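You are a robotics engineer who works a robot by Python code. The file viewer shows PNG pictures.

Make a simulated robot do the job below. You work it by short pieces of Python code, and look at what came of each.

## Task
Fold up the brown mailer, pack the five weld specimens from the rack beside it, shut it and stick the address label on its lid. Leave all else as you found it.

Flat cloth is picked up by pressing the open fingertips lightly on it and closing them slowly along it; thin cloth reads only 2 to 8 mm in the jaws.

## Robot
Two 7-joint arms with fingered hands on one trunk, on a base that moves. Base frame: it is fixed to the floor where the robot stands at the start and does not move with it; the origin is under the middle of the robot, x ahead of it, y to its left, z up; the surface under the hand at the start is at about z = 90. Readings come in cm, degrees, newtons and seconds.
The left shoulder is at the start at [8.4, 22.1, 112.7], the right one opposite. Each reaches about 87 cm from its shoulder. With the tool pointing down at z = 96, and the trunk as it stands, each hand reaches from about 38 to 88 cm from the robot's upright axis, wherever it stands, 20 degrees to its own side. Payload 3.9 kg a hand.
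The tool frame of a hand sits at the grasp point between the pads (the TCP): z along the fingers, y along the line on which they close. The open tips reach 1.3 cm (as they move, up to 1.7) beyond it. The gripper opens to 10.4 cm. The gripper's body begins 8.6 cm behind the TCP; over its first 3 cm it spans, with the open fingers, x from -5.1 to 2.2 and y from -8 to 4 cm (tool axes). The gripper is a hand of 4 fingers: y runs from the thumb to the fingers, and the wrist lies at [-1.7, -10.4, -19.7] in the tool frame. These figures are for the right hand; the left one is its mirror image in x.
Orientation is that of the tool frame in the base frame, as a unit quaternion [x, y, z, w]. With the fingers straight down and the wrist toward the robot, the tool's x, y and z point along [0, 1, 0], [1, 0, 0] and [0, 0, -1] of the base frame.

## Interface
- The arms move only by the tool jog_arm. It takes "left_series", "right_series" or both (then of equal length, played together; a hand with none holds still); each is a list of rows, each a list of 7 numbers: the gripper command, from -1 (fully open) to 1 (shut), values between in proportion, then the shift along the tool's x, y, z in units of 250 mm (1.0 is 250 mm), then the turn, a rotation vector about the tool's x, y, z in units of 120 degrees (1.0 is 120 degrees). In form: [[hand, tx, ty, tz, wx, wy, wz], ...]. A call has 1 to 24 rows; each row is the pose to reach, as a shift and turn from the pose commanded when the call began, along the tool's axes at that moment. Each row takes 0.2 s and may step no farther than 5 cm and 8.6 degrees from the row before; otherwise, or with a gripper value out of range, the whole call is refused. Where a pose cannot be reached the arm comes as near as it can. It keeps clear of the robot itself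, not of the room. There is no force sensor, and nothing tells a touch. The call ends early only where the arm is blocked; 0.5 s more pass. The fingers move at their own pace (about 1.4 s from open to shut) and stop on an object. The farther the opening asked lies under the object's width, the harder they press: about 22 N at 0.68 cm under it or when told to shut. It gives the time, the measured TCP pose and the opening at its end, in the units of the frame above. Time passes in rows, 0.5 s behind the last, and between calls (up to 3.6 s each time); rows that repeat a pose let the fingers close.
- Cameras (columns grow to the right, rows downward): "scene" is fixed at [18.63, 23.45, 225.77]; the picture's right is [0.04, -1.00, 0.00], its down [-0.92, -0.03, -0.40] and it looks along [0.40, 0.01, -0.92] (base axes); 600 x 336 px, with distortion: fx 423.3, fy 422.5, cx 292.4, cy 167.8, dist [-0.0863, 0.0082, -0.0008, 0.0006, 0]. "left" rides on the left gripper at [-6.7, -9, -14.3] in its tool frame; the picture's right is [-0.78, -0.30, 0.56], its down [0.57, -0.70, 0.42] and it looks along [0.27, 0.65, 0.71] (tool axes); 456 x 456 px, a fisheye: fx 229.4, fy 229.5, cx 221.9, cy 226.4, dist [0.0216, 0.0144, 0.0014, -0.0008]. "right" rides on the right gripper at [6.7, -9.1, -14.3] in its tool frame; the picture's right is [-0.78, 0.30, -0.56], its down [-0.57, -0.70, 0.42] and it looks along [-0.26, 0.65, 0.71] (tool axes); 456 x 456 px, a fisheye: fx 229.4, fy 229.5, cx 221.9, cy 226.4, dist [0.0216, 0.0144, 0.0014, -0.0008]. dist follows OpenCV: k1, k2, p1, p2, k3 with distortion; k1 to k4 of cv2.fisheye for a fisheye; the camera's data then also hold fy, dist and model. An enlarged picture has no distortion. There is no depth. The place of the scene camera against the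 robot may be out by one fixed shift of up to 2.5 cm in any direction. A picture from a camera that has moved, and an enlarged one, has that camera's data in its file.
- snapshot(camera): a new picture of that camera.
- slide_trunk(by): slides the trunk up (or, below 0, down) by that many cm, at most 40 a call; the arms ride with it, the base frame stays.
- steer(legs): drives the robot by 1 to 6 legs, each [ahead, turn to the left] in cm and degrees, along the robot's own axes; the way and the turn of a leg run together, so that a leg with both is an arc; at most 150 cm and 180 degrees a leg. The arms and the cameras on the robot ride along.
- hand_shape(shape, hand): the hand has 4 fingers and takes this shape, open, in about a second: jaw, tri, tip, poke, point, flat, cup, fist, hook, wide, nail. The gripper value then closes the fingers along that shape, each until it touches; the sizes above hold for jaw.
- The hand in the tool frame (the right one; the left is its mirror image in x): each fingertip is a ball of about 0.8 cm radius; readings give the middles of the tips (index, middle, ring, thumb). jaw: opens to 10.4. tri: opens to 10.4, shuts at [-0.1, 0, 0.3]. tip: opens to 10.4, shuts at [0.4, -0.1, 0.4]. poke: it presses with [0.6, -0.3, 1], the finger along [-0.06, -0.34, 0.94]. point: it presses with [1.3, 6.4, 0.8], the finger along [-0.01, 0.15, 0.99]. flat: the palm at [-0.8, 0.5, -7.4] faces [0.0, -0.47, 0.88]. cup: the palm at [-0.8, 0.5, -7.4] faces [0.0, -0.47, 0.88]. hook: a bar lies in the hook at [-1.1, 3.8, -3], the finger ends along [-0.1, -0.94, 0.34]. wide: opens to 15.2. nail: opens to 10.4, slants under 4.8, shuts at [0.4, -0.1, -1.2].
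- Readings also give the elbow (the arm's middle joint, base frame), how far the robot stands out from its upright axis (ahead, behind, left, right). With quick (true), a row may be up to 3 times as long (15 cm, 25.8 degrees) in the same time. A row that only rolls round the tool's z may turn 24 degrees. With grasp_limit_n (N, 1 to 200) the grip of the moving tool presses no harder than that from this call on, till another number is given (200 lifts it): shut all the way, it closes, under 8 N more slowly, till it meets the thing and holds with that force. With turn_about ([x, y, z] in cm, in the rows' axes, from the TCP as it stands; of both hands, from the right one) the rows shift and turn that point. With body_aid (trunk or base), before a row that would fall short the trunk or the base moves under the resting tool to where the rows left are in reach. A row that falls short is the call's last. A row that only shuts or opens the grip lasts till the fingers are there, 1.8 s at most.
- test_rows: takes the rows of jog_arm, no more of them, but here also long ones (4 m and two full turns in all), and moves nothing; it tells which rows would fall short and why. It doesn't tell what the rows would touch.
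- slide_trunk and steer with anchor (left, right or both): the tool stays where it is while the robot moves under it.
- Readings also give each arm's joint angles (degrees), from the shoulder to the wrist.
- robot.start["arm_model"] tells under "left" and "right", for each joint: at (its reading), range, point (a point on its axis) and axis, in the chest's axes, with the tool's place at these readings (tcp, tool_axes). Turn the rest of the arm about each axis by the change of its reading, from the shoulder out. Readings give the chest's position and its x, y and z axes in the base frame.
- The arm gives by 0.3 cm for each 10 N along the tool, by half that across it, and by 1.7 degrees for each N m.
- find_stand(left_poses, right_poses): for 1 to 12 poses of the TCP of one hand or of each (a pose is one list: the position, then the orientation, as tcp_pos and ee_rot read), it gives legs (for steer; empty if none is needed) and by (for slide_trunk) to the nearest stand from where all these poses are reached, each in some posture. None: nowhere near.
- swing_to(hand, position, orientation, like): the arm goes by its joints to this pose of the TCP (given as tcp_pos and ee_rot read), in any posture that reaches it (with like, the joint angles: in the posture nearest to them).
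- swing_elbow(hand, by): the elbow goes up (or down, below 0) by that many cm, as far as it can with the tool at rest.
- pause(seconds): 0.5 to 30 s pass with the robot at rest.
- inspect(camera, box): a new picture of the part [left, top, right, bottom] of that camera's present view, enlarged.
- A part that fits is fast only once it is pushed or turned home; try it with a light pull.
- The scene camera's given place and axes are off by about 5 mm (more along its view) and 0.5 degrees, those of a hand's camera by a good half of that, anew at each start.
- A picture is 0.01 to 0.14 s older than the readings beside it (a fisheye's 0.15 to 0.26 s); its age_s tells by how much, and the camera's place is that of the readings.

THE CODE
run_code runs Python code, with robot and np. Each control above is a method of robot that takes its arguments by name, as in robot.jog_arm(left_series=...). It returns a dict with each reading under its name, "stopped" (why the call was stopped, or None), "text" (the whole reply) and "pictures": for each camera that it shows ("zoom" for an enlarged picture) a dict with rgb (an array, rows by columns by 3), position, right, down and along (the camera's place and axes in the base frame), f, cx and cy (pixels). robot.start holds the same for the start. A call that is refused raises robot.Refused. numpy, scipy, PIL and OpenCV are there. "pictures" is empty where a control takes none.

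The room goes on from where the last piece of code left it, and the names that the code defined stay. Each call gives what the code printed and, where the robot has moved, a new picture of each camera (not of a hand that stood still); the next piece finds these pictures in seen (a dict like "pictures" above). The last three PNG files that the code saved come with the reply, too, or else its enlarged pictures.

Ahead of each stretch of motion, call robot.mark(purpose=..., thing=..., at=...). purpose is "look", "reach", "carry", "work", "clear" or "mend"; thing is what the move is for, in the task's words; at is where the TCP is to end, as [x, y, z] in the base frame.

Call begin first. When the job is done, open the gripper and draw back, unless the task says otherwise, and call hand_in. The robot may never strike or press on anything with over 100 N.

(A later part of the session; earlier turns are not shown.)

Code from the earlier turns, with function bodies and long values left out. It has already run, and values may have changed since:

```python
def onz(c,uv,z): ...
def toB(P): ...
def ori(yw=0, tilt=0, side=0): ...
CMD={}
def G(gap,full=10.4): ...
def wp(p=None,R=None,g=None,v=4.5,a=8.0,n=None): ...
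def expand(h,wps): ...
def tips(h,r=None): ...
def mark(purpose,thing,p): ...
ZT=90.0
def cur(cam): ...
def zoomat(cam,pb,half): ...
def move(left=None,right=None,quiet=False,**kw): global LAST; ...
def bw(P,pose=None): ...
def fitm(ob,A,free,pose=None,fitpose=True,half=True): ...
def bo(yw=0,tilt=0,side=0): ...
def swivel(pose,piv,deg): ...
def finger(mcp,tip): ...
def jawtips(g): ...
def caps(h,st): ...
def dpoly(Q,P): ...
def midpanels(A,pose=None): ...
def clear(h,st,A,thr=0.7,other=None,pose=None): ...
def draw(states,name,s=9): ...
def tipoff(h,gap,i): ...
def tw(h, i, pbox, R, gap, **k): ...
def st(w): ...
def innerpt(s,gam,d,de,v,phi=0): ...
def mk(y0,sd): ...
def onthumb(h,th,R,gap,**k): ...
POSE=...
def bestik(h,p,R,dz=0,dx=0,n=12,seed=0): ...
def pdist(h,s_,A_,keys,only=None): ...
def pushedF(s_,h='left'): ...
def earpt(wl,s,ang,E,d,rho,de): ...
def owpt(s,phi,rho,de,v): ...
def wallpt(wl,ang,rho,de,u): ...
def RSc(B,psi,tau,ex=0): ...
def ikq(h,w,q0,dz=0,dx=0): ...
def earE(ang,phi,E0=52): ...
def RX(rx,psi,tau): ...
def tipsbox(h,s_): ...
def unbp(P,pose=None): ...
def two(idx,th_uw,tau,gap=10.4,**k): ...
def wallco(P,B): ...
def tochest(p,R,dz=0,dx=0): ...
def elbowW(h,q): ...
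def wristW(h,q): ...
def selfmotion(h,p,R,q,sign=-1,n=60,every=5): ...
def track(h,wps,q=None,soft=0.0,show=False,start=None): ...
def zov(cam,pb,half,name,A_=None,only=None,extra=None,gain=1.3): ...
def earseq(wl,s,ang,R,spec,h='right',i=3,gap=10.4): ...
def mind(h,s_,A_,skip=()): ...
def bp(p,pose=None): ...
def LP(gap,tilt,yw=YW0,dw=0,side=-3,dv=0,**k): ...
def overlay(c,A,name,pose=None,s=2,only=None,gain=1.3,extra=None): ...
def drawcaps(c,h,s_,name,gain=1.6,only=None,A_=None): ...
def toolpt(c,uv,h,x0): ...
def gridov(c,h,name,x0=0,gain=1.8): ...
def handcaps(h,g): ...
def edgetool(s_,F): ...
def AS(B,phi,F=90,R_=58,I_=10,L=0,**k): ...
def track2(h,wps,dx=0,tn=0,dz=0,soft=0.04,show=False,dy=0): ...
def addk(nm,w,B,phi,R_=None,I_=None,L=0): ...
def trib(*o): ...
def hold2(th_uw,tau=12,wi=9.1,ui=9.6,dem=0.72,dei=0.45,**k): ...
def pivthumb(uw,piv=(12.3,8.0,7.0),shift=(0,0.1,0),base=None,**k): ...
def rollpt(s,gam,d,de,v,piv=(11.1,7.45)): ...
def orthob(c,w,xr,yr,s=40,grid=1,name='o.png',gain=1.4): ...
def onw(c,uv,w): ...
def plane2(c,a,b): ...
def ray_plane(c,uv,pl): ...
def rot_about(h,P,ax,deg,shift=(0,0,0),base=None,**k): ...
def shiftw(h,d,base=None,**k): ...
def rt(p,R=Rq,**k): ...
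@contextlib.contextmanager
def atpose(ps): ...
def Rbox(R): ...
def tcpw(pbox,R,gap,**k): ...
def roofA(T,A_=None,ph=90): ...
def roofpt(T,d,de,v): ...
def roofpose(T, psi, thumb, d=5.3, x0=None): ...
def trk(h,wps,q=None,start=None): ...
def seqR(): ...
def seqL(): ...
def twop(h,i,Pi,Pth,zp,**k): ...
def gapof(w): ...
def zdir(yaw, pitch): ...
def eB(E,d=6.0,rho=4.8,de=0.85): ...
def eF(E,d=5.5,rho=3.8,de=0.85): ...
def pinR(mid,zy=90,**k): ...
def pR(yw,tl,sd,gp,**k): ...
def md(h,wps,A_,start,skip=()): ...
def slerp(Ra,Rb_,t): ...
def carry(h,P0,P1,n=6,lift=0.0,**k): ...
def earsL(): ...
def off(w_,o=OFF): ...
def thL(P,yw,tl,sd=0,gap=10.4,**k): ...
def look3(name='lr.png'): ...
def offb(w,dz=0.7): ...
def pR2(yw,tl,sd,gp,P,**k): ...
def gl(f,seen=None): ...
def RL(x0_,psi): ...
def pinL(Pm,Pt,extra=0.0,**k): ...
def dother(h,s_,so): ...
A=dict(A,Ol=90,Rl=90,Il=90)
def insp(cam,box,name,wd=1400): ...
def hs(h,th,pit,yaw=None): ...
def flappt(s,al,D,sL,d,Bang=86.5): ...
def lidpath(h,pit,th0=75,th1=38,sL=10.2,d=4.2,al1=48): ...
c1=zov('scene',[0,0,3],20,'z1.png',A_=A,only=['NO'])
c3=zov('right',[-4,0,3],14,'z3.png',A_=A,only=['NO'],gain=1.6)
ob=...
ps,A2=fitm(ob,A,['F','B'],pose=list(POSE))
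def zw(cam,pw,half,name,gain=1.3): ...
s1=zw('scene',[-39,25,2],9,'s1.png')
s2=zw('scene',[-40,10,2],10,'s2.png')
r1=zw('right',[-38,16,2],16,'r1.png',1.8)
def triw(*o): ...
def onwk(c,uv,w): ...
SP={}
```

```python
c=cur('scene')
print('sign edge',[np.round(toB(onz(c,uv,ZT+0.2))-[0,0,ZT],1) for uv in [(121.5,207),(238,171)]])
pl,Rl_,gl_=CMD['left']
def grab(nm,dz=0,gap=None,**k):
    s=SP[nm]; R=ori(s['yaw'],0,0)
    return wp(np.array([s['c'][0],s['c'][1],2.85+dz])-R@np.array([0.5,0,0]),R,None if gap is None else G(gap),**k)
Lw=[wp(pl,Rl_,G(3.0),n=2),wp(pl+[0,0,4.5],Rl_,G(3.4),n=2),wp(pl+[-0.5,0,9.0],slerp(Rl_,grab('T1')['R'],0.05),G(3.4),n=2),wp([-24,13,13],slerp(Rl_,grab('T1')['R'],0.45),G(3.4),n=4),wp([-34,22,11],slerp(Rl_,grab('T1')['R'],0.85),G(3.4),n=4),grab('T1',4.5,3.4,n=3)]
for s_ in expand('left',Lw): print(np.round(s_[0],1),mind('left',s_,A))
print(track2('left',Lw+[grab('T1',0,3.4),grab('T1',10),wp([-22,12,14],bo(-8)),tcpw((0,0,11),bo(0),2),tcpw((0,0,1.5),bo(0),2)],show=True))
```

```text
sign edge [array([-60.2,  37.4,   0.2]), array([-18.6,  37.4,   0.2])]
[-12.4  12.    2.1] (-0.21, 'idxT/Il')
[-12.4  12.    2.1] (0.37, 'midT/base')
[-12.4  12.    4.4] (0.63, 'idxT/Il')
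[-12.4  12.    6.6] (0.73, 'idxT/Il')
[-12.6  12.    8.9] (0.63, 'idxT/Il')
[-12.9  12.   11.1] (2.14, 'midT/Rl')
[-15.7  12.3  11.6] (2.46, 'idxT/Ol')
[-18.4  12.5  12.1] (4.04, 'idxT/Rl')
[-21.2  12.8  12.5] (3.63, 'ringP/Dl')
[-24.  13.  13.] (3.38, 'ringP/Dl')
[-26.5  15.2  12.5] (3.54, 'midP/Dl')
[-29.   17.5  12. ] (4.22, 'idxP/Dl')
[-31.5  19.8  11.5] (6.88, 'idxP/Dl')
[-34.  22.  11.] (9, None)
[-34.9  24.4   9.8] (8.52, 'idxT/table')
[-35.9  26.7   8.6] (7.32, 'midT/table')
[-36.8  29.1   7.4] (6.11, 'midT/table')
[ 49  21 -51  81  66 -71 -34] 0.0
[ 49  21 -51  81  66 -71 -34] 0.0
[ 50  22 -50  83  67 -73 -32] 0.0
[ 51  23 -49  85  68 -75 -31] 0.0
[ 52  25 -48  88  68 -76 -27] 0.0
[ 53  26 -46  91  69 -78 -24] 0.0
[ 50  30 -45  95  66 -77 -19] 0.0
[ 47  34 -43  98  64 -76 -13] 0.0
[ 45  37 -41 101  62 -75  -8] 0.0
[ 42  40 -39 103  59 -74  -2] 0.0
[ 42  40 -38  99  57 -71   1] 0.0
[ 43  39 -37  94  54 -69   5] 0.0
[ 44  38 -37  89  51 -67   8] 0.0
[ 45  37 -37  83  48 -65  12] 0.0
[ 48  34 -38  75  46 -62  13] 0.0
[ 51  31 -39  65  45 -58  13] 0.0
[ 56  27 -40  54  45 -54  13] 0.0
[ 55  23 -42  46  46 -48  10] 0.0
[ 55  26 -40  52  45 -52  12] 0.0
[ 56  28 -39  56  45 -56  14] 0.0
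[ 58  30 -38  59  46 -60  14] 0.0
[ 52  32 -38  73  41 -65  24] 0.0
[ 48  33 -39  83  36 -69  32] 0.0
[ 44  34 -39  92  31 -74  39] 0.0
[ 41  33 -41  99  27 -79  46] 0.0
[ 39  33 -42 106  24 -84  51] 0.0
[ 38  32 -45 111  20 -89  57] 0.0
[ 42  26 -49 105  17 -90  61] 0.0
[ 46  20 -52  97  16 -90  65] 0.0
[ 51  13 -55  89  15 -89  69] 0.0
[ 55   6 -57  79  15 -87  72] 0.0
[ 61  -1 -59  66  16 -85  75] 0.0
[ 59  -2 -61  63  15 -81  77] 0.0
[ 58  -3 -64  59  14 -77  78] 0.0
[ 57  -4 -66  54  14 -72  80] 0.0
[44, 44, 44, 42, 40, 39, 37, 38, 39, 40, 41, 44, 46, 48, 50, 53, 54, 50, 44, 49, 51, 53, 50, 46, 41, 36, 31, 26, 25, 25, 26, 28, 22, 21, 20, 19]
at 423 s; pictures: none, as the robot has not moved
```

```python
mark('reach','weld specimen T1',grab('T1')['p'])
move(Lw,None,grasp_limit_n=18)
c1=zov('scene',[0,0,3],17,'z1.png',A_=A)
c3=zov('right',[-10,0,3],9,'z3.png',A_=A,only=['NO'],gain=1.8)
l1=zw('left',[-38.3,24,2.6],13,'l1.png',1.6)
```

```text
t 428.6
 left p[-36.66  29.24   7.7 ] err[0.18 0.13 0.35] rot[ 0.27  0.44 -0.16] gap 3.33 q[55, 25, -36, 54, 42, -55, 11]
    tool tips [[-0.87, 2.54, 0.45], [1.07, 2.4, 0.42], [3.2, 2.45, -0.11], [0.0, -2.7, 0.3]]
    box tips [[-35.54, 31.68, 7.25], [-37.49, 31.73, 7.3], [-39.6, 31.99, 7.85], [-36.93, 26.55, 7.39]]
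 right p[22.16 16.08 22.03] err[0.16 0.08 0.03] rot[ 0.1   0.13 -0.09] gap 5.78 q[-1, 74, -12, 80, -21, 53, 134]
    tool tips [[1.0, 3.67, 0.37], [-1.11, 3.82, 0.41], [-3.23, 3.77, 0.04], [-0.03, -3.74, 0.29]]
    box tips [[20.42, 18.99, 23.8], [21.39, 20.0, 22.22], [22.76, 20.85, 20.79], [22.89, 12.69, 20.61]]
at 429 s; pictures: scene, left, z1.png, z3.png, l1.png
```

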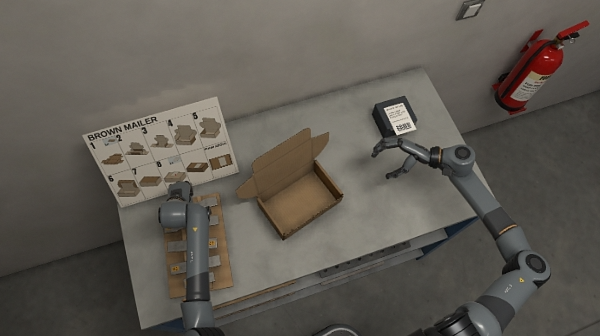

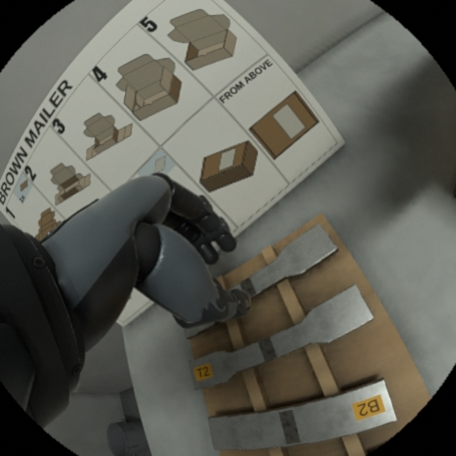

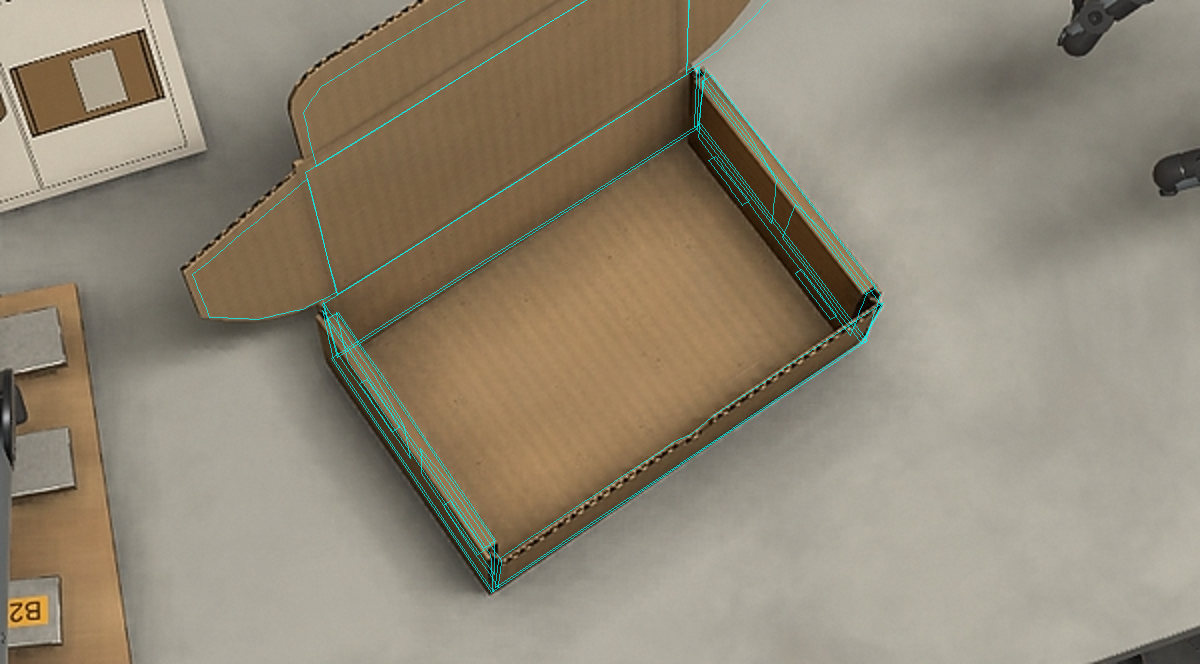

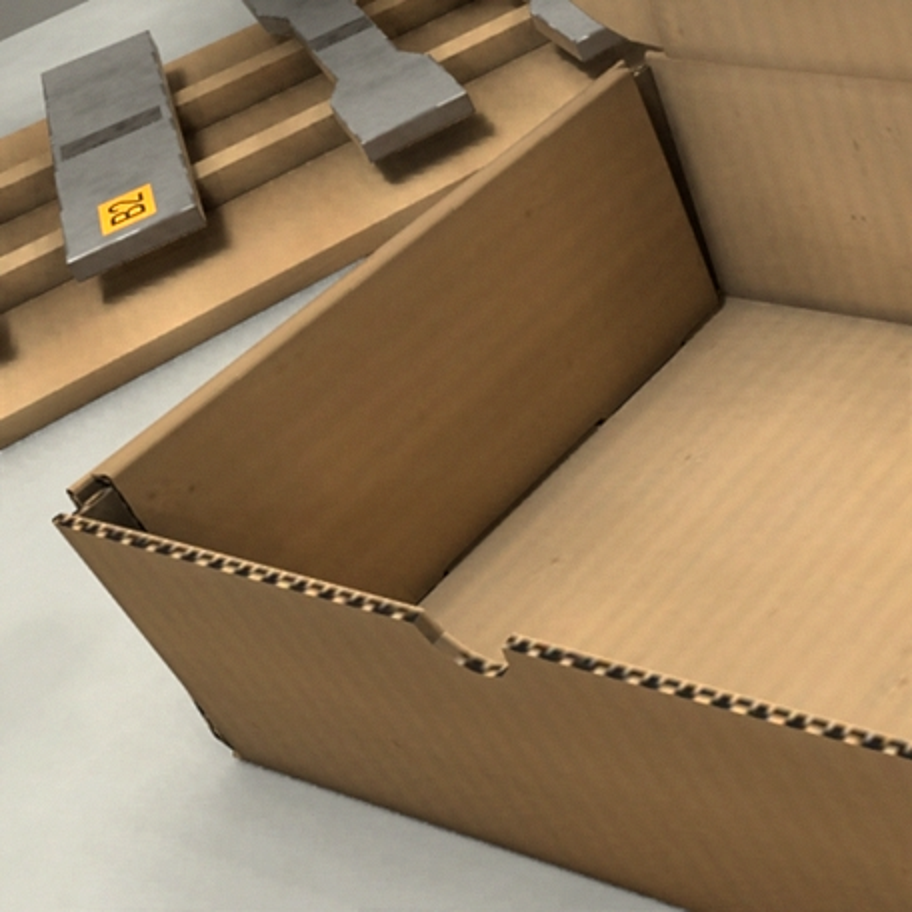

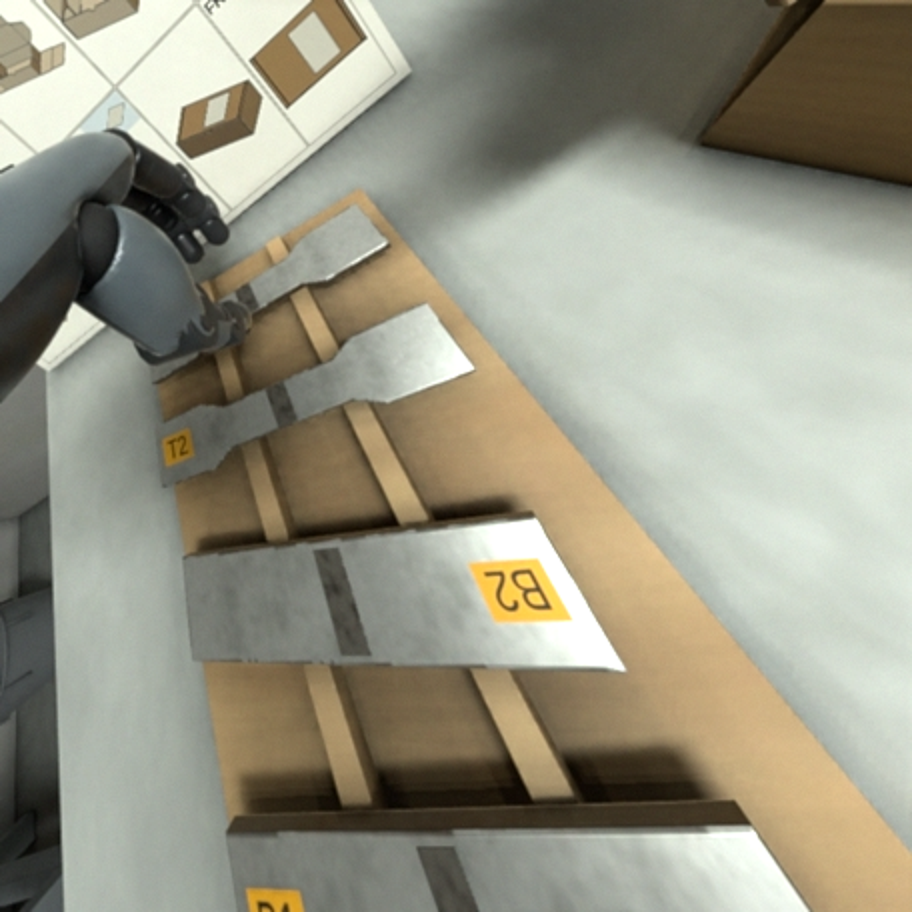

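```python
for nm,a,cs,b in [('T1 fr',(389,243),s1,(966,148)),('T1 br',(357,205),s1,(946,40)),('T2 fr',(474,369),s1,(983,378)),('T2 br',(428,304),s1,(970,269)),('T2 fl',(163,487),s1,(305,499)),('B2 fr',(625,671),s2,(823,151)),('B2 br',(534,517),s2,(821,41)),('B2 fl',(194,659),s2,(286,202)),('B2 bl',(184,557),s2,(288,92)),('B1 br',(751,826),s2,(848,226)),('B1 bl',(227,833),s2,(309,337))]:
    print(nm,triw((l1,a),(cs,b)),np.round(onwk(l1,a,2.6)-onwk(cs,b,2.6),2))
```

```text
T1 fr (array([-28.6 ,  26.99,   2.13]), [0.11, 0.11]) [-0.09  0.23  0.  ]
T1 br (array([-28.32,  29.95,   2.56]), [0.05, 0.05]) [-0.07  0.1   0.  ]
T2 fr (array([-29.89,  20.43,   2.22]), [0.08, 0.08]) [-0.19  0.04  0.  ]
T2 br (array([-29.4 ,  23.52,   2.13]), [0.03, 0.03]) [-0.11  0.02  0.  ]
T2 fl (array([-47.42,  22.82,   3.3 ]), [0.14, 0.14]) [-0.58  0.16  0.  ]
B2 fr (array([-32.61,  12.76,   2.74]), [0.13, 0.13]) [-0.27 -0.09  0.  ]
B2 br (array([-31.84,  16.04,   2.64]), [0.15, 0.15]) [-0.3  -0.04  0.  ]
B2 fl (array([-48.01,  16.47,   3.09]), [0.15, 0.15]) [-0.55  0.03  0.  ]
B2 bl (array([-47.23,  19.71,   3.11]), [0.15, 0.15]) [-0.5   0.11  0.  ]
B1 br (array([-32.49,  10.34,   2.73]), [0.13, 0.13]) [-0.26 -0.09  0.  ]
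B1 bl (array([-48.23,  12.32,   3.09]), [0.15, 0.15]) [-0.57 -0.12  0.  ]
at 429 s; pictures: none, as the robot has not moved
```

```python
ERR=np.array([0.18,0.13,0.35])
def grab(nm,dz=0,gap=None,dv=0.0,**k):
    s=SP[nm]; R=ori(s['yaw'],0,0)
    return wp(np.array([s['c'][0]-0.3,s['c'][1]+0.05+dv,3.05+dz])-R@np.array([1.0,0,0])-ERR,R,None if gap is None else (1.0 if gap<=0 else G(gap)),**k)
def over(w_,v=0.0,gap=0,**k):
    x=tcpw((1.0,v,w_),bo(0),3,**k); x['p']=x['p']-[0.1,0.05,0]; x['g']=1.0 if gap<=0 else G(gap); return x
def carrypath(nm,wend):
    g0=grab(nm); Rg=g0['R']; Rb_=bo(0); p0=g0['p']
    pts=[wp(p0+[0,0,2.0],Rg,1.0,n=2),wp([p0[0]+2,0.7*p0[1]+0.3*12,9.5],slerp(Rg,Rb_,0.1),1.0,v=4),wp([-24,0.15*p0[1]+0.85*11.5,11.5],slerp(Rg,Rb_,0.5),1.0,v=4.5),wp([-11,14.5,11.5],slerp(Rg,Rb_,0.9),1.0,v=4.5),over(10.8,-0.4,v_=None) if False else dict(over(10.8,-0.3),v=4.0),dict(over(wend),v=3.2)]
    return pts
def spec_clear(nm,s_,A_):
    p,R,_=s_; L=SP[nm]['L']/2; c=p+R@np.array([1.0,0,0.5]); Q=np.array([c+R@np.array([x,y,0.3]) for x in np.linspace(-L,L,13) for y in(-1.7,1.7)])
    return min((round(float(dpoly(Q,P).min()),1),k) for k,P in midpanels(A_).items())
Lw=[dict(grab('T1',0,3.4),n=3),dict(grab('T1',0,0),n=1)]
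cp=carrypath('T1',3.0)
for s_ in expand('left',Lw+cp): print(np.round(s_[0],1),mind('left',[s_[0],s_[1],G(2.0)],A),spec_clear('T1',s_,A))
print(track2('left',Lw+cp))
```

```text
[-36.8  29.1   5.8] (4.56, 'midT/table') (12.2, 'Dl')
[-36.8  29.    4.2] (3.01, 'midT/table') (12.9, 'Dl')
[-36.8  29.    2.7] (1.46, 'midT/table') (13.8, 'Dl')
[-36.8  29.    2.7] (1.46, 'midT/table') (13.8, 'Dl')
[-36.8  29.    3.7] (2.46, 'midT/table') (13.2, 'Dl')
[-36.8  29.    4.7] (3.46, 'midT/table') (12.7, 'Dl')
[-35.8  26.4   7.1] (5.86, 'midT/table') (10.1, 'Dl')
[-34.8  23.9   9.5] (8.26, 'midT/table') (7.9, 'Dl')
[-32.1  21.4  10. ] (8.67, 'palm/Dl') (5.2, 'Dl')
[-29.4  19.   10.5] (6.1, 'palm/Dl') (3.5, 'Dl')
[-26.7  16.6  11. ] (4.49, 'idxP/Dl') (4.4, 'Dl')
[-24.   14.1  11.5] (4.19, 'idxP/Dl') (4.0, 'Ol')
[-19.7  14.2  11.5] (3.38, 'midP/Dl') (3.1, 'Ol')
[-15.3  14.4  11.5] (2.85, 'idxT/Ol') (3.1, 'Ol')
[-11.   14.5  11.5] (2.6, 'midT/Rl') (3.1, 'Il')
[-7.7 16.1 11.3] (3.23, 'ringT/Rl') (2.9, 'Ol')
[-4.4 17.7 11.1] (3.84, 'ringP/L') (2.7, 'Il')
[-1.1 19.2 10.9] (3.23, 'ringP/L') (3.3, 'Il')
[-1.1 19.3  8.3] (2.98, 'ringP/L') (2.1, 'Il')
[-1.1 19.4  5.6] (2.73, 'ringP/L') (2.1, 'Il')
[-1.1 19.5  3. ] (1.58, 'midT/base') (2.1, 'Il')
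[48, 47, 46, 43, 43, 45, 46, 51, 50, 46, 41, 36, 32, 28, 26, 23, 25, 24, 18, 17, 17, 16]
at 429 s; pictures: none, as the robot has not moved
```

```python
move(Lw,None)
l1=zw('left',[-37.3,29,2.6],5,'l1.png',1.8)
```

```text
t 431.6
 left p[-36.94  28.87   3.  ] err[-0.12 -0.11  0.3 ] rot[ 0.27  0.44 -0.16] gap 1.62 q[53, 22, -37, 48, 41, -49, 10]
    tool tips [[-0.85, 1.7, 0.45], [1.07, 1.57, 0.43], [3.13, 1.58, -0.03], [-0.02, -1.47, 0.32]]
    box tips [[-35.93, 30.48, 2.55], [-37.85, 30.54, 2.58], [-39.89, 30.75, 3.06], [-37.06, 27.41, 2.67]]
 right p[22.18 16.18 21.83] err[ 0.18  0.18 -0.17] rot[ 0.1   0.13 -0.09] gap 5.78 q[-1, 74, -12, 80, -21, 53, 134]
    tool tips [[1.0, 3.67, 0.37], [-1.11, 3.82, 0.41], [-3.23, 3.77, 0.04], [-0.03, -3.74, 0.29]]
    box tips [[20.43, 19.09, 23.6], [21.41, 20.1, 22.02], [22.78, 20.95, 20.59], [22.91, 12.79, 20.41]]
at 432 s; pictures: scene, left, l1.png
```

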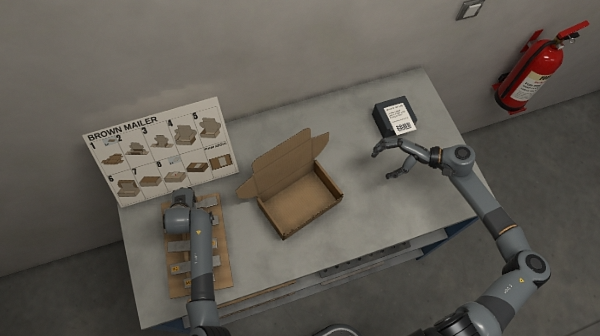

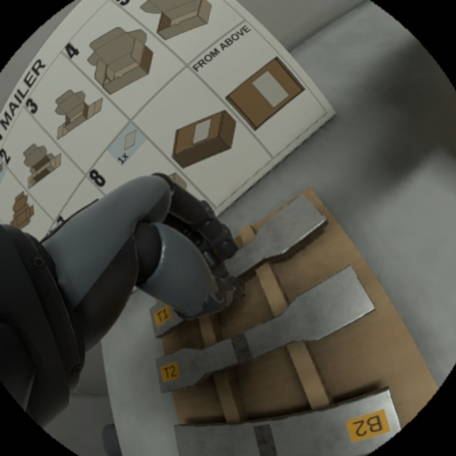

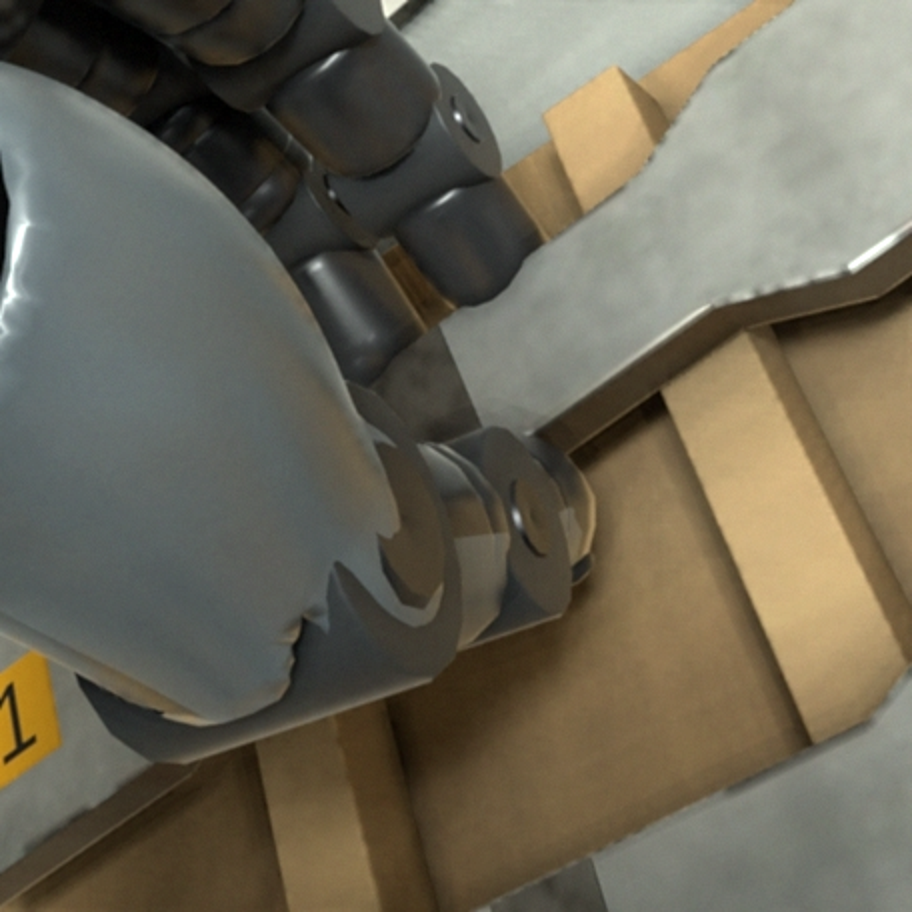

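```python
mark('carry','weld specimen T1',over(1.4)['p'])
move(cp,None)
c3=zov('right',[0,0,2],9,'z3.png',A_=A,only=['NO'],gain=1.8)
c2=zov('left',[2,0,2],9,'z2.png',A_=A,only=['NO'],gain=1.8)
c1=zov('scene',[0,0,3],14,'z1.png',A_=A,only=['NO'])
```

```text
t 435.5
 left p[-1.13 19.46  3.  ] err[ 0.02 -0.07 -0.02] rot[0.25 0.23 0.07] gap 1.62 q[63, -2, -73, 56, 22, -73, 85]
    tool tips [[-0.85, 1.7, 0.45], [1.09, 1.73, 0.4], [3.13, 1.31, -0.06], [-0.04, -1.36, 0.2]]
    box tips [[-0.77, 21.33, 2.56], [-2.64, 20.84, 2.61], [-4.49, 19.89, 3.08], [-0.72, 18.17, 2.79]]
 right p[22.15 16.19 21.82] err[ 0.15  0.19 -0.18] rot[ 0.03  0.06 -0.05] gap 5.78 q[-1, 74, -12, 80, -21, 53, 134]
    tool tips [[1.0, 3.67, 0.37], [-1.11, 3.82, 0.41], [-3.23, 3.77, 0.04], [-0.03, -3.74, 0.29]]
    box tips [[20.4, 19.1, 23.58], [21.38, 20.11, 22.0], [22.75, 20.96, 20.58], [22.89, 12.8, 20.41]]
at 435 s; pictures: scene, left, z3.png, z2.png, z1.png
```

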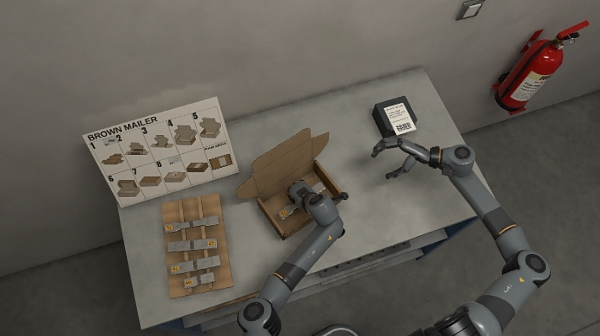

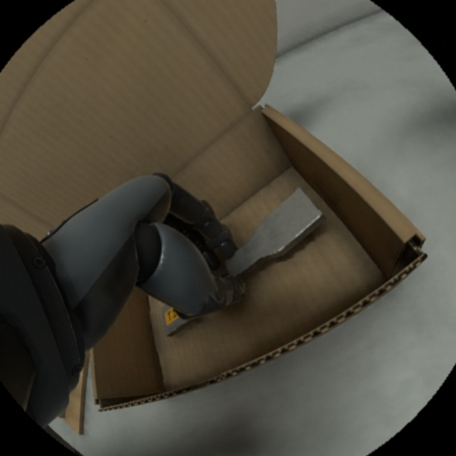

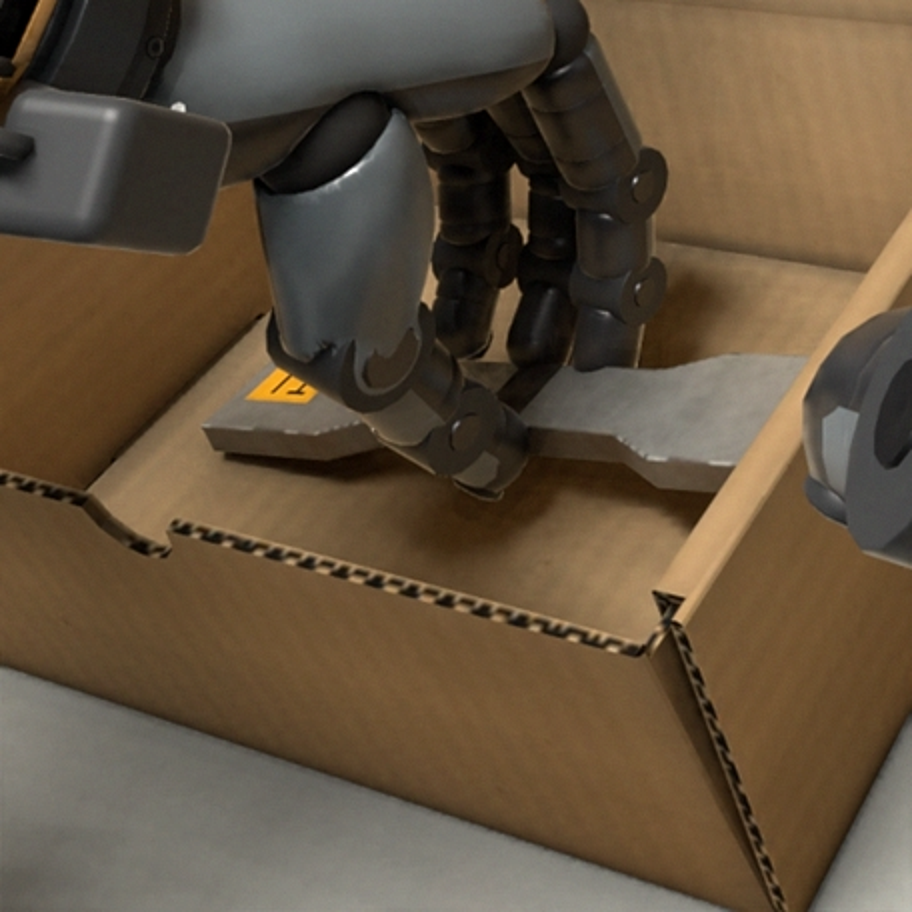

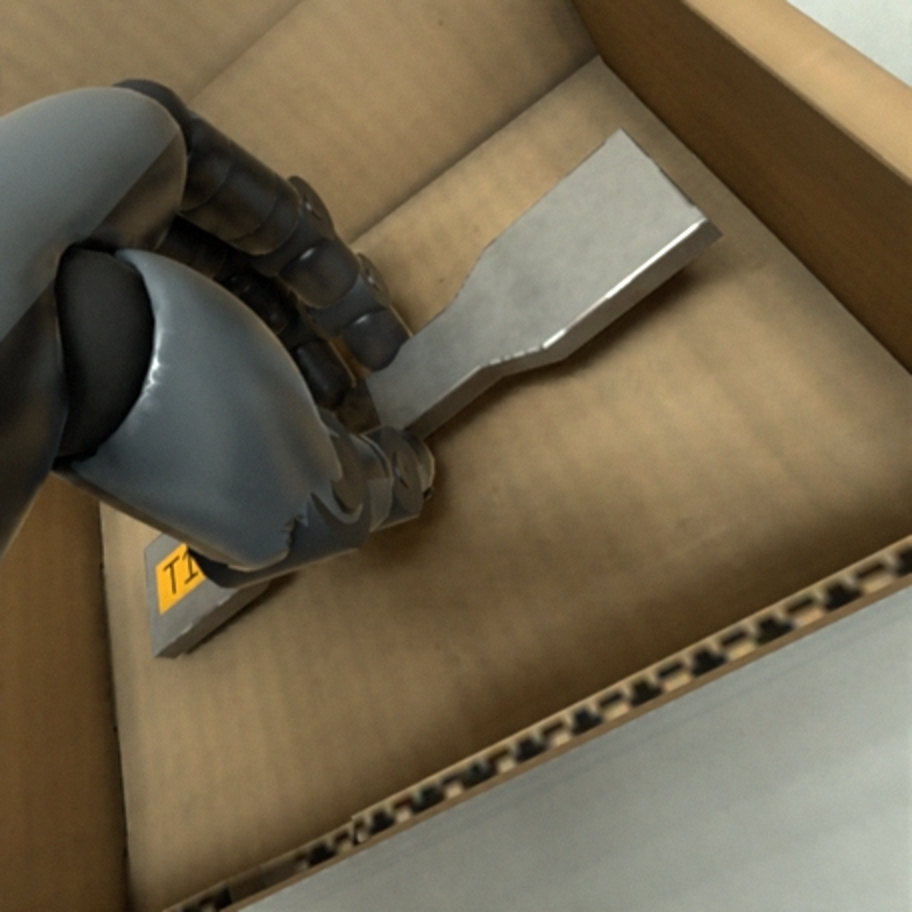

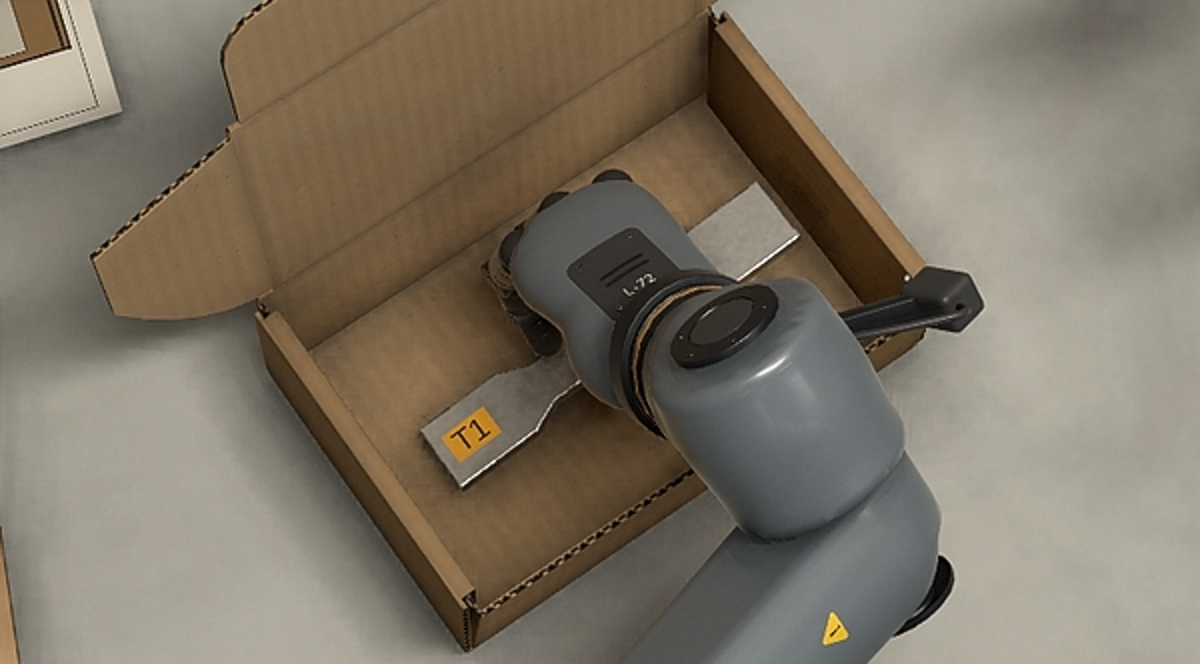

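```python
print('fl',trib((c1,(462,486)),(c2,(155,656)),(c3,(203,426))))
print('fr',trib((c1,(799,236)),(c2,(708,218))))
print('br',trib((c1,(755,181)),(c2,(620,128))))
print('bl',trib((c1,(420,430)),(c2,(146,550))))
print('shoulder fr',trib((c2,(545,346)),(c3,(641,458))))
print(np.round([unbp(t) for t in tips('left')],2))
```

```text
fl (array([-8.3 , -1.8 ,  1.28]), [0.02, 0.15, 0.14])
fr (array([ 9.23, -1.42,  4.07]), [0.1, 0.1])
br (array([9.16, 1.66, 3.96]), [0.07, 0.07])
bl (array([-8.36,  1.27,  1.26]), [0.05, 0.05])
shoulder fr (array([ 5.36, -1.52,  3.39]), [0.13, 0.13])
[[ 1.73  1.6   2.54]
 [-0.19  1.63  2.59]
 [-2.21  1.2   3.05]
 [ 0.93 -1.44  2.77]]
at 435 s; pictures: none, as the robot has not moved
```

```python
ERR=np.array([0.0,0.0,0.3])
def grab(nm,dz=0,gap=None,dv=0.0,**k):
    s=SP[nm]; R=ori(s['yaw'],0,0)
    return wp(np.array([s['c'][0]-0.2,s['c'][1]+0.0+dv,2.72+dz])-R@np.array([0.9,0,0])-ERR,R,None if gap is None else (1.0 if gap<=0 else G(gap)),**k)
def over(w_,v=0.0,gap=0,u=0.7,**k):
    x=tcpw((u,v,w_),bo(0),3,**k); x['g']=1.0 if gap<=0 else G(gap); return x
def backpath(nm,gap,gap0,dv=0.0,u=0.7):
    g0=grab(nm,dv=dv); Rg=g0['R']; Rb_=bo(0); p0=g0['p']
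    return [dict(over(10.3,-0.3,gap0,u=u),v=4.4),wp([-11,15,11.3],slerp(Rg,Rb_,0.9),G(gap),v=4.8),wp([-24,0.15*p0[1]+0.85*11.5,11.5],slerp(Rg,Rb_,0.5),G(gap),v=4.8),wp([p0[0]+1.5,0.85*p0[1]+0.15*12,8.5],slerp(Rg,Rb_,0.05),G(gap),v=4.8),dict(grab(nm,2.2,gap,dv),n=2),dict(grab(nm,0,gap,dv),n=2)]
dn=[dict(over(1.45,0,0,u=0.55),n=3)]
mark('carry','weld specimen T1',dn[-1]['p'])
move(dn,None)
mark('clear','weld specimen T1',over(10.3)['p'])
move([dict(over(1.45,0,3.0,u=0.55),n=1)],None,quiet=True)
bk=backpath('T2',3.4,3.0,u=0.55)
print(min(mind('left',s_,A) for s_ in expand('left',bk)[1:]), min(track2('left',bk)))
mark('reach','weld specimen T2',bk[-1]['p'])
move(bk+[dict(grab('T2',0,0),n=1)],None)
l1=zw('left',list(SP['T2']['c']),5,'l1.png',1.8)
c1=zov('scene',[0,0,3],14,'z1.png',A_=A,only=['NO'])
```

```text
t 436.5
 left p[-1.43 19.43  2.05] err[ 0.05 -0.03  0.59] rot[ 0.66  0.29 -0.19] gap 1.59 q[63, -2, -75, 56, 23, -71, 86]
    tool tips [[-0.87, 1.23, 0.2], [1.13, 1.52, 0.33], [3.13, 1.31, -0.06], [-0.05, -1.21, 0.24]]
    box tips [[-0.92, 20.85, 1.86], [-2.92, 20.6, 1.74], [-4.79, 19.87, 2.13], [-1.06, 18.28, 1.79]]
 right p[22.08 15.96 21.97] err[ 0.08 -0.04 -0.03] rot[ 0.22  0.23 -0.03] gap 5.78 q[-1, 74, -12, 80, -21, 53, 134]
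    tool tips [[1.0, 3.67, 0.37], [-1.11, 3.82, 0.41], [-3.23, 3.77, 0.04], [-0.03, -3.74, 0.29]]
    box tips [[20.34, 18.86, 23.74], [21.31, 19.88, 22.16], [22.68, 20.73, 20.74], [22.82, 12.57, 20.54]]
(1.18, 'midT/table') 21
t 443.4
 left p[-37.82  23.04   2.96] err[-0.08  0.01  0.54] rot[ 0.63  0.5  -0.15] gap 1.55 q[51, 45, -61, 74, 52, -43, 27]
    tool tips [[-0.76, 1.48, 0.44], [1.1, 1.46, 0.43], [3.08, 1.44, -0.06], [-0.07, -1.62, 0.2]]
    box tips [[-36.85, 24.4, 2.53], [-38.69, 24.65, 2.56], [-40.65, 24.92, 3.07], [-37.99, 21.43, 2.74]]
 right p[22.14 16.15 22.  ] err[0.14 0.15 0.  ] rot[ 0.1   0.13 -0.09] gap 5.78 q[-1, 74, -12, 80, -21, 53, 134]
    tool tips [[1.0, 3.67, 0.37], [-1.11, 3.82, 0.41], [-3.23, 3.77, 0.04], [-0.03, -3.74, 0.29]]
    box tips [[20.4, 19.06, 23.77], [21.37, 20.07, 22.19], [22.75, 20.92, 20.76], [22.88, 12.76, 20.58]]
at 443 s; pictures: scene, left, l1.png, z1.png
```

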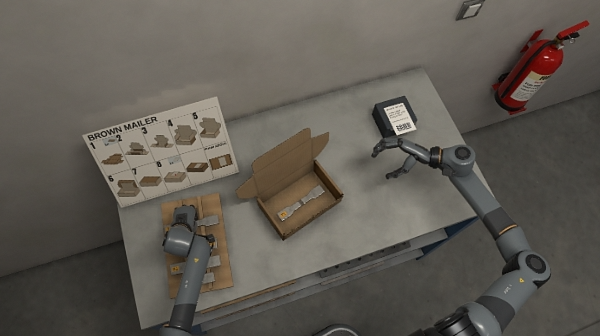

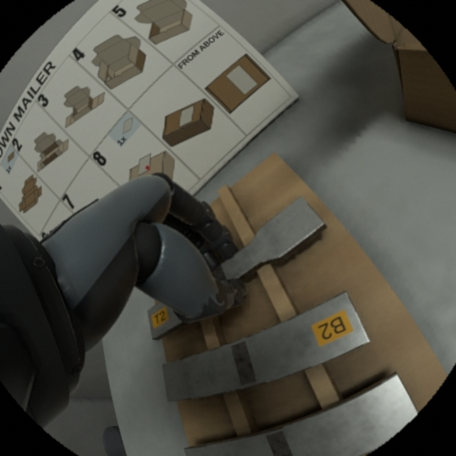

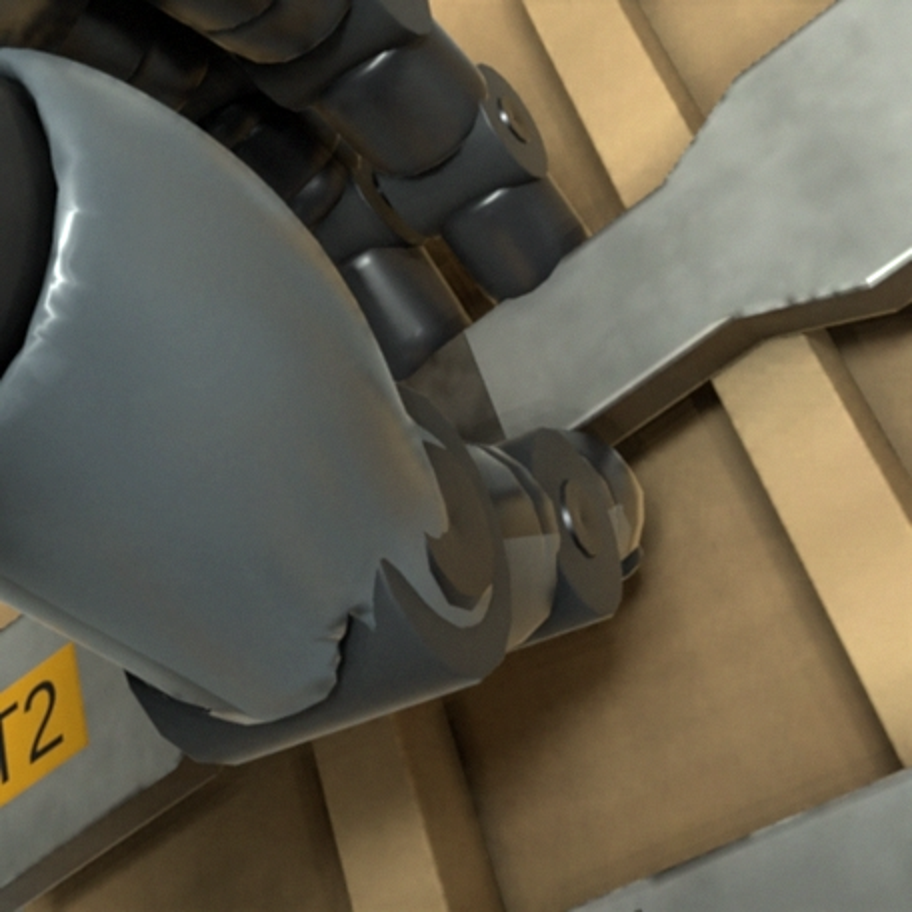

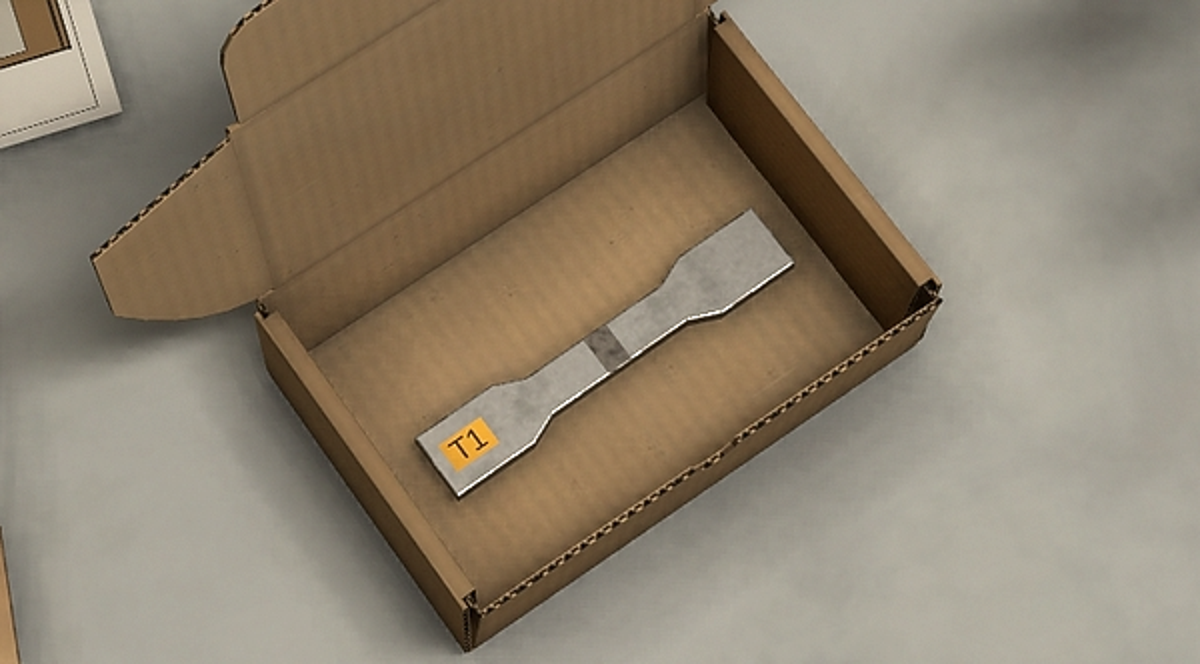

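```python
Pq=np.array([onw(c1,p,0.85) for p in [(459,495),(793,262),(751,208),(417,438)]]); ax=(Pq[1]-Pq[0]+Pq[2]-Pq[3])/2
print('T1 in box',Pq.mean(0),np.degrees(np.arctan2(ax[1],ax[0])))
def carrypath(nm,wend,u=0.7,v=0.0,dv=0.0):
    g0=grab(nm,dv=dv); Rg=g0['R']; Rb_=bo(0); p0=g0['p']
    return [wp(p0+[0,0,2.4],Rg,1.0,n=2),wp([p0[0]+2,0.7*p0[1]+0.3*12,9.5],slerp(Rg,Rb_,0.1),1.0,v=4),wp([-24,0.15*p0[1]+0.85*11.5,11.8],slerp(Rg,Rb_,0.5),1.0,v=4.5),wp([-11,14.5,12],slerp(Rg,Rb_,0.9),1.0,v=4.5),dict(over(11.3,v-0.3,u=u),v=4.0),dict(over(wend+1.5,v,u=u),v=3.2),dict(over(wend,v,u=u),n=2)]
cp=carrypath('T2',2.0,u=0.6)
mark('carry','weld specimen T2',cp[-1]['p'])
move(cp,None)
c3=zov('right',[0,0,2],9,'z3.png',A_=A,only=['NO'],gain=1.8)
c2=zov('left',[2,0,2],9,'z2.png',A_=A,only=['NO'],gain=1.8)
```

```text
T1 in box [ 0.28 -0.16  0.84] 1.5866452859125877
t 447.7
 left p[-1.48 19.48  2.46] err[-0.05  0.01  0.44] rot[ 0.36  0.79 -0.03] gap 1.49 q[64, -1, -76, 57, 24, -72, 86]
    tool tips [[-0.76, 1.48, 0.44], [1.05, 1.32, 0.27], [2.96, 1.05, -0.12], [-0.13, -1.78, 0.31]]
    box tips [[-1.15, 21.12, 2.03], [-2.85, 20.48, 2.22], [-4.62, 19.71, 2.62], [-0.89, 17.81, 2.13]]
 right p[22.16 16.19 21.97] err[ 0.16  0.19 -0.03] rot[ 0.1   0.13 -0.09] gap 5.78 q[-1, 74, -11, 80, -21, 53, 134]
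    tool tips [[1.0, 3.67, 0.37], [-1.11, 3.82, 0.41], [-3.23, 3.77, 0.04], [-0.03, -3.74, 0.29]]
    box tips [[20.41, 19.1, 23.74], [21.39, 20.11, 22.16], [22.76, 20.96, 20.73], [22.89, 12.8, 20.55]]
at 448 s; pictures: scene, left, z3.png, z2.png
```

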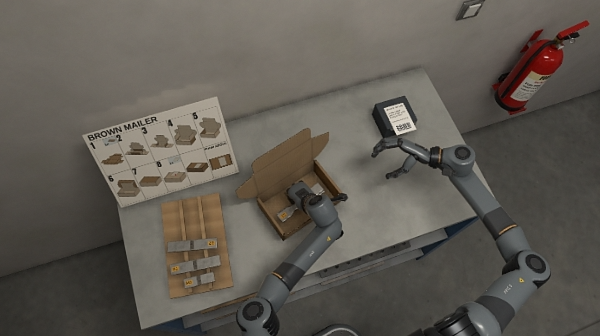

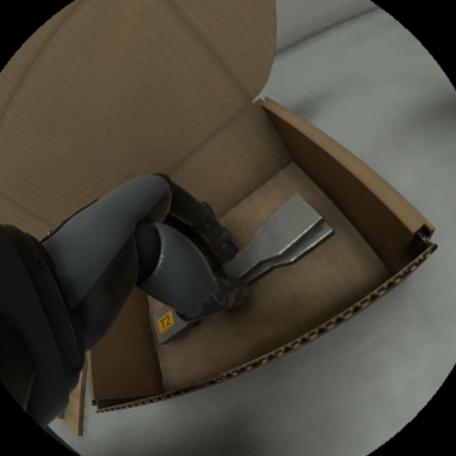

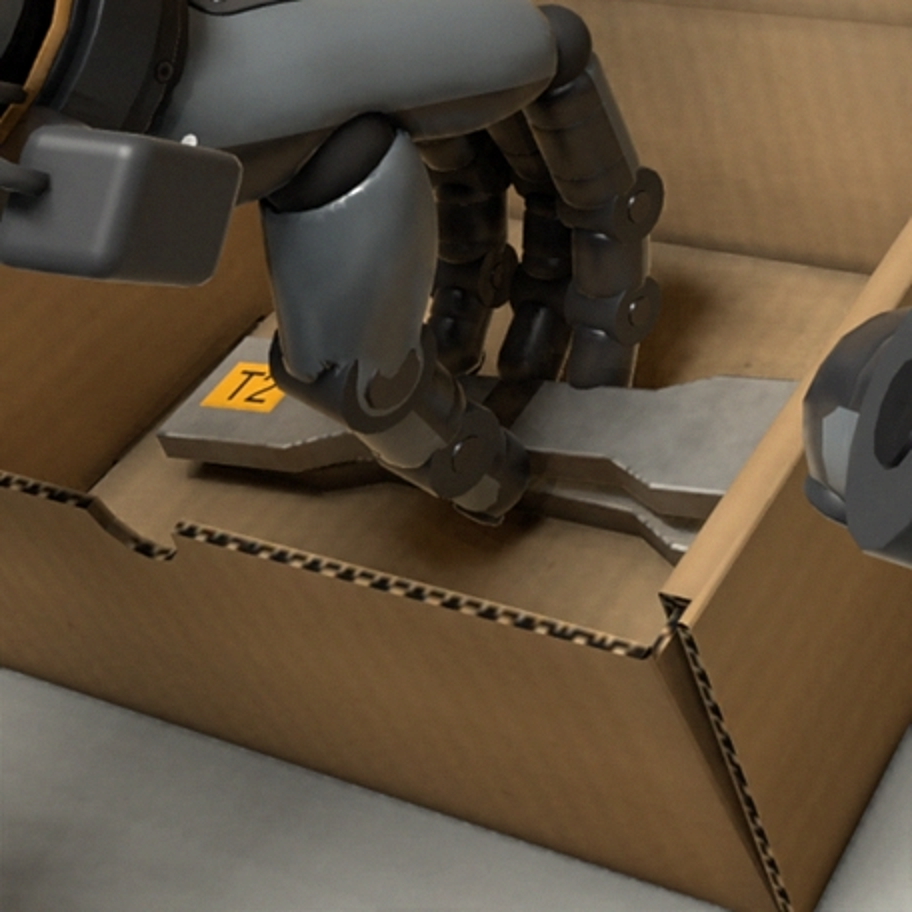

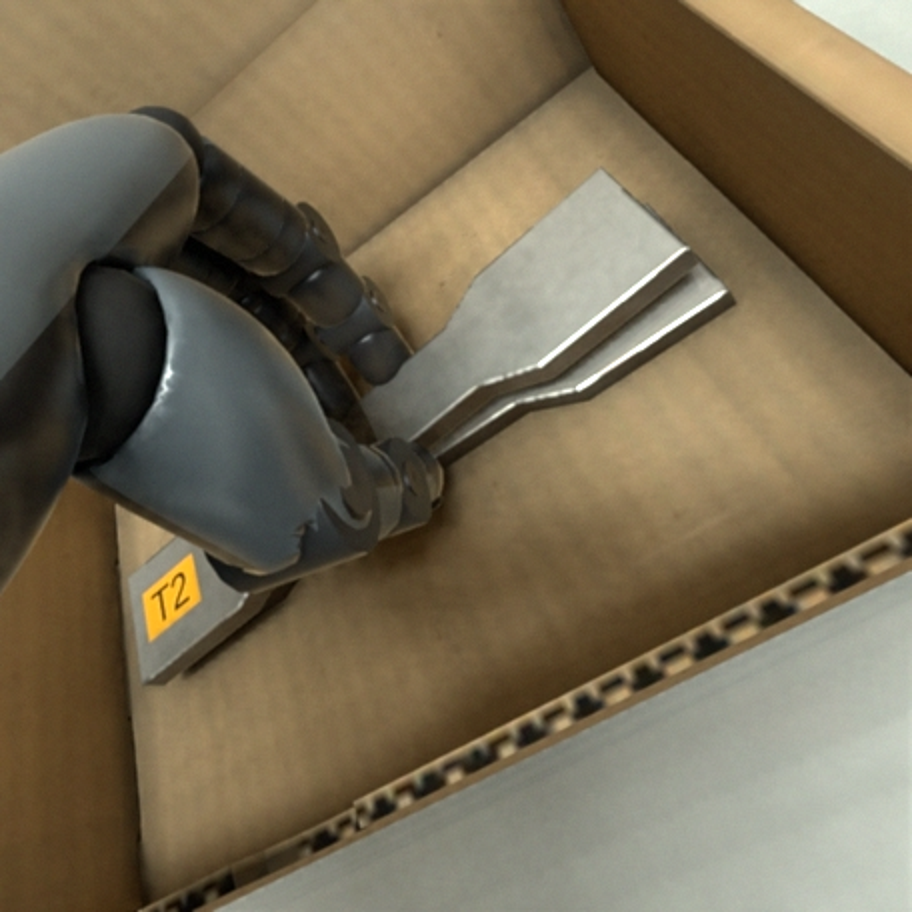

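```python
mark('clear','weld specimen T2',over(10.3)['p'])
move([dict(over(2.0,0,3.0,u=0.6),n=1)],None,quiet=True)
ERR=np.array([0.0,0.0,0.15])
bk=backpath('B2',4.7,3.2,u=0.6)
print(min(mind('left',s_,A) for s_ in expand('left',bk)[1:]), min(track2('left',bk)))
mark('reach','weld specimen B2',bk[-1]['p'])
move(bk+[dict(grab('B2',0,0),n=1)],None)
l1=zw('left',list(SP['B2']['c']),7,'l1.png',1.8)
c1=zov('scene',[0,0,3],14,'z1.png',A_=A,only=['NO'])
```

```text
(1.33, 'midT/table') 22
t 453.7
 left p[-39.25  16.09   2.93] err[-0.06  0.03  0.36] rot[0.25 0.26 0.26] gap 3.02 q[42, 58, -59, 93, 52, -42, 28]
    tool tips [[-0.84, 2.32, 0.39], [1.11, 2.35, 0.22], [3.07, 2.3, 0.02], [0.05, -2.24, 0.31]]
    box tips [[-37.91, 18.16, 2.54], [-39.8, 18.63, 2.72], [-41.72, 19.02, 2.93], [-39.8, 13.92, 2.61]]
 right p[22.12 16.17 21.99] err[ 0.12  0.17 -0.01] rot[ 0.1   0.13 -0.09] gap 5.78 q[-1, 74, -12, 80, -21, 53, 134]
    tool tips [[1.0, 3.67, 0.37], [-1.11, 3.82, 0.41], [-3.23, 3.77, 0.04], [-0.03, -3.74, 0.29]]
    box tips [[20.37, 19.08, 23.76], [21.35, 20.09, 22.18], [22.72, 20.94, 20.75], [22.85, 12.78, 20.57]]
at 454 s; pictures: scene, left, l1.png, z1.png
```

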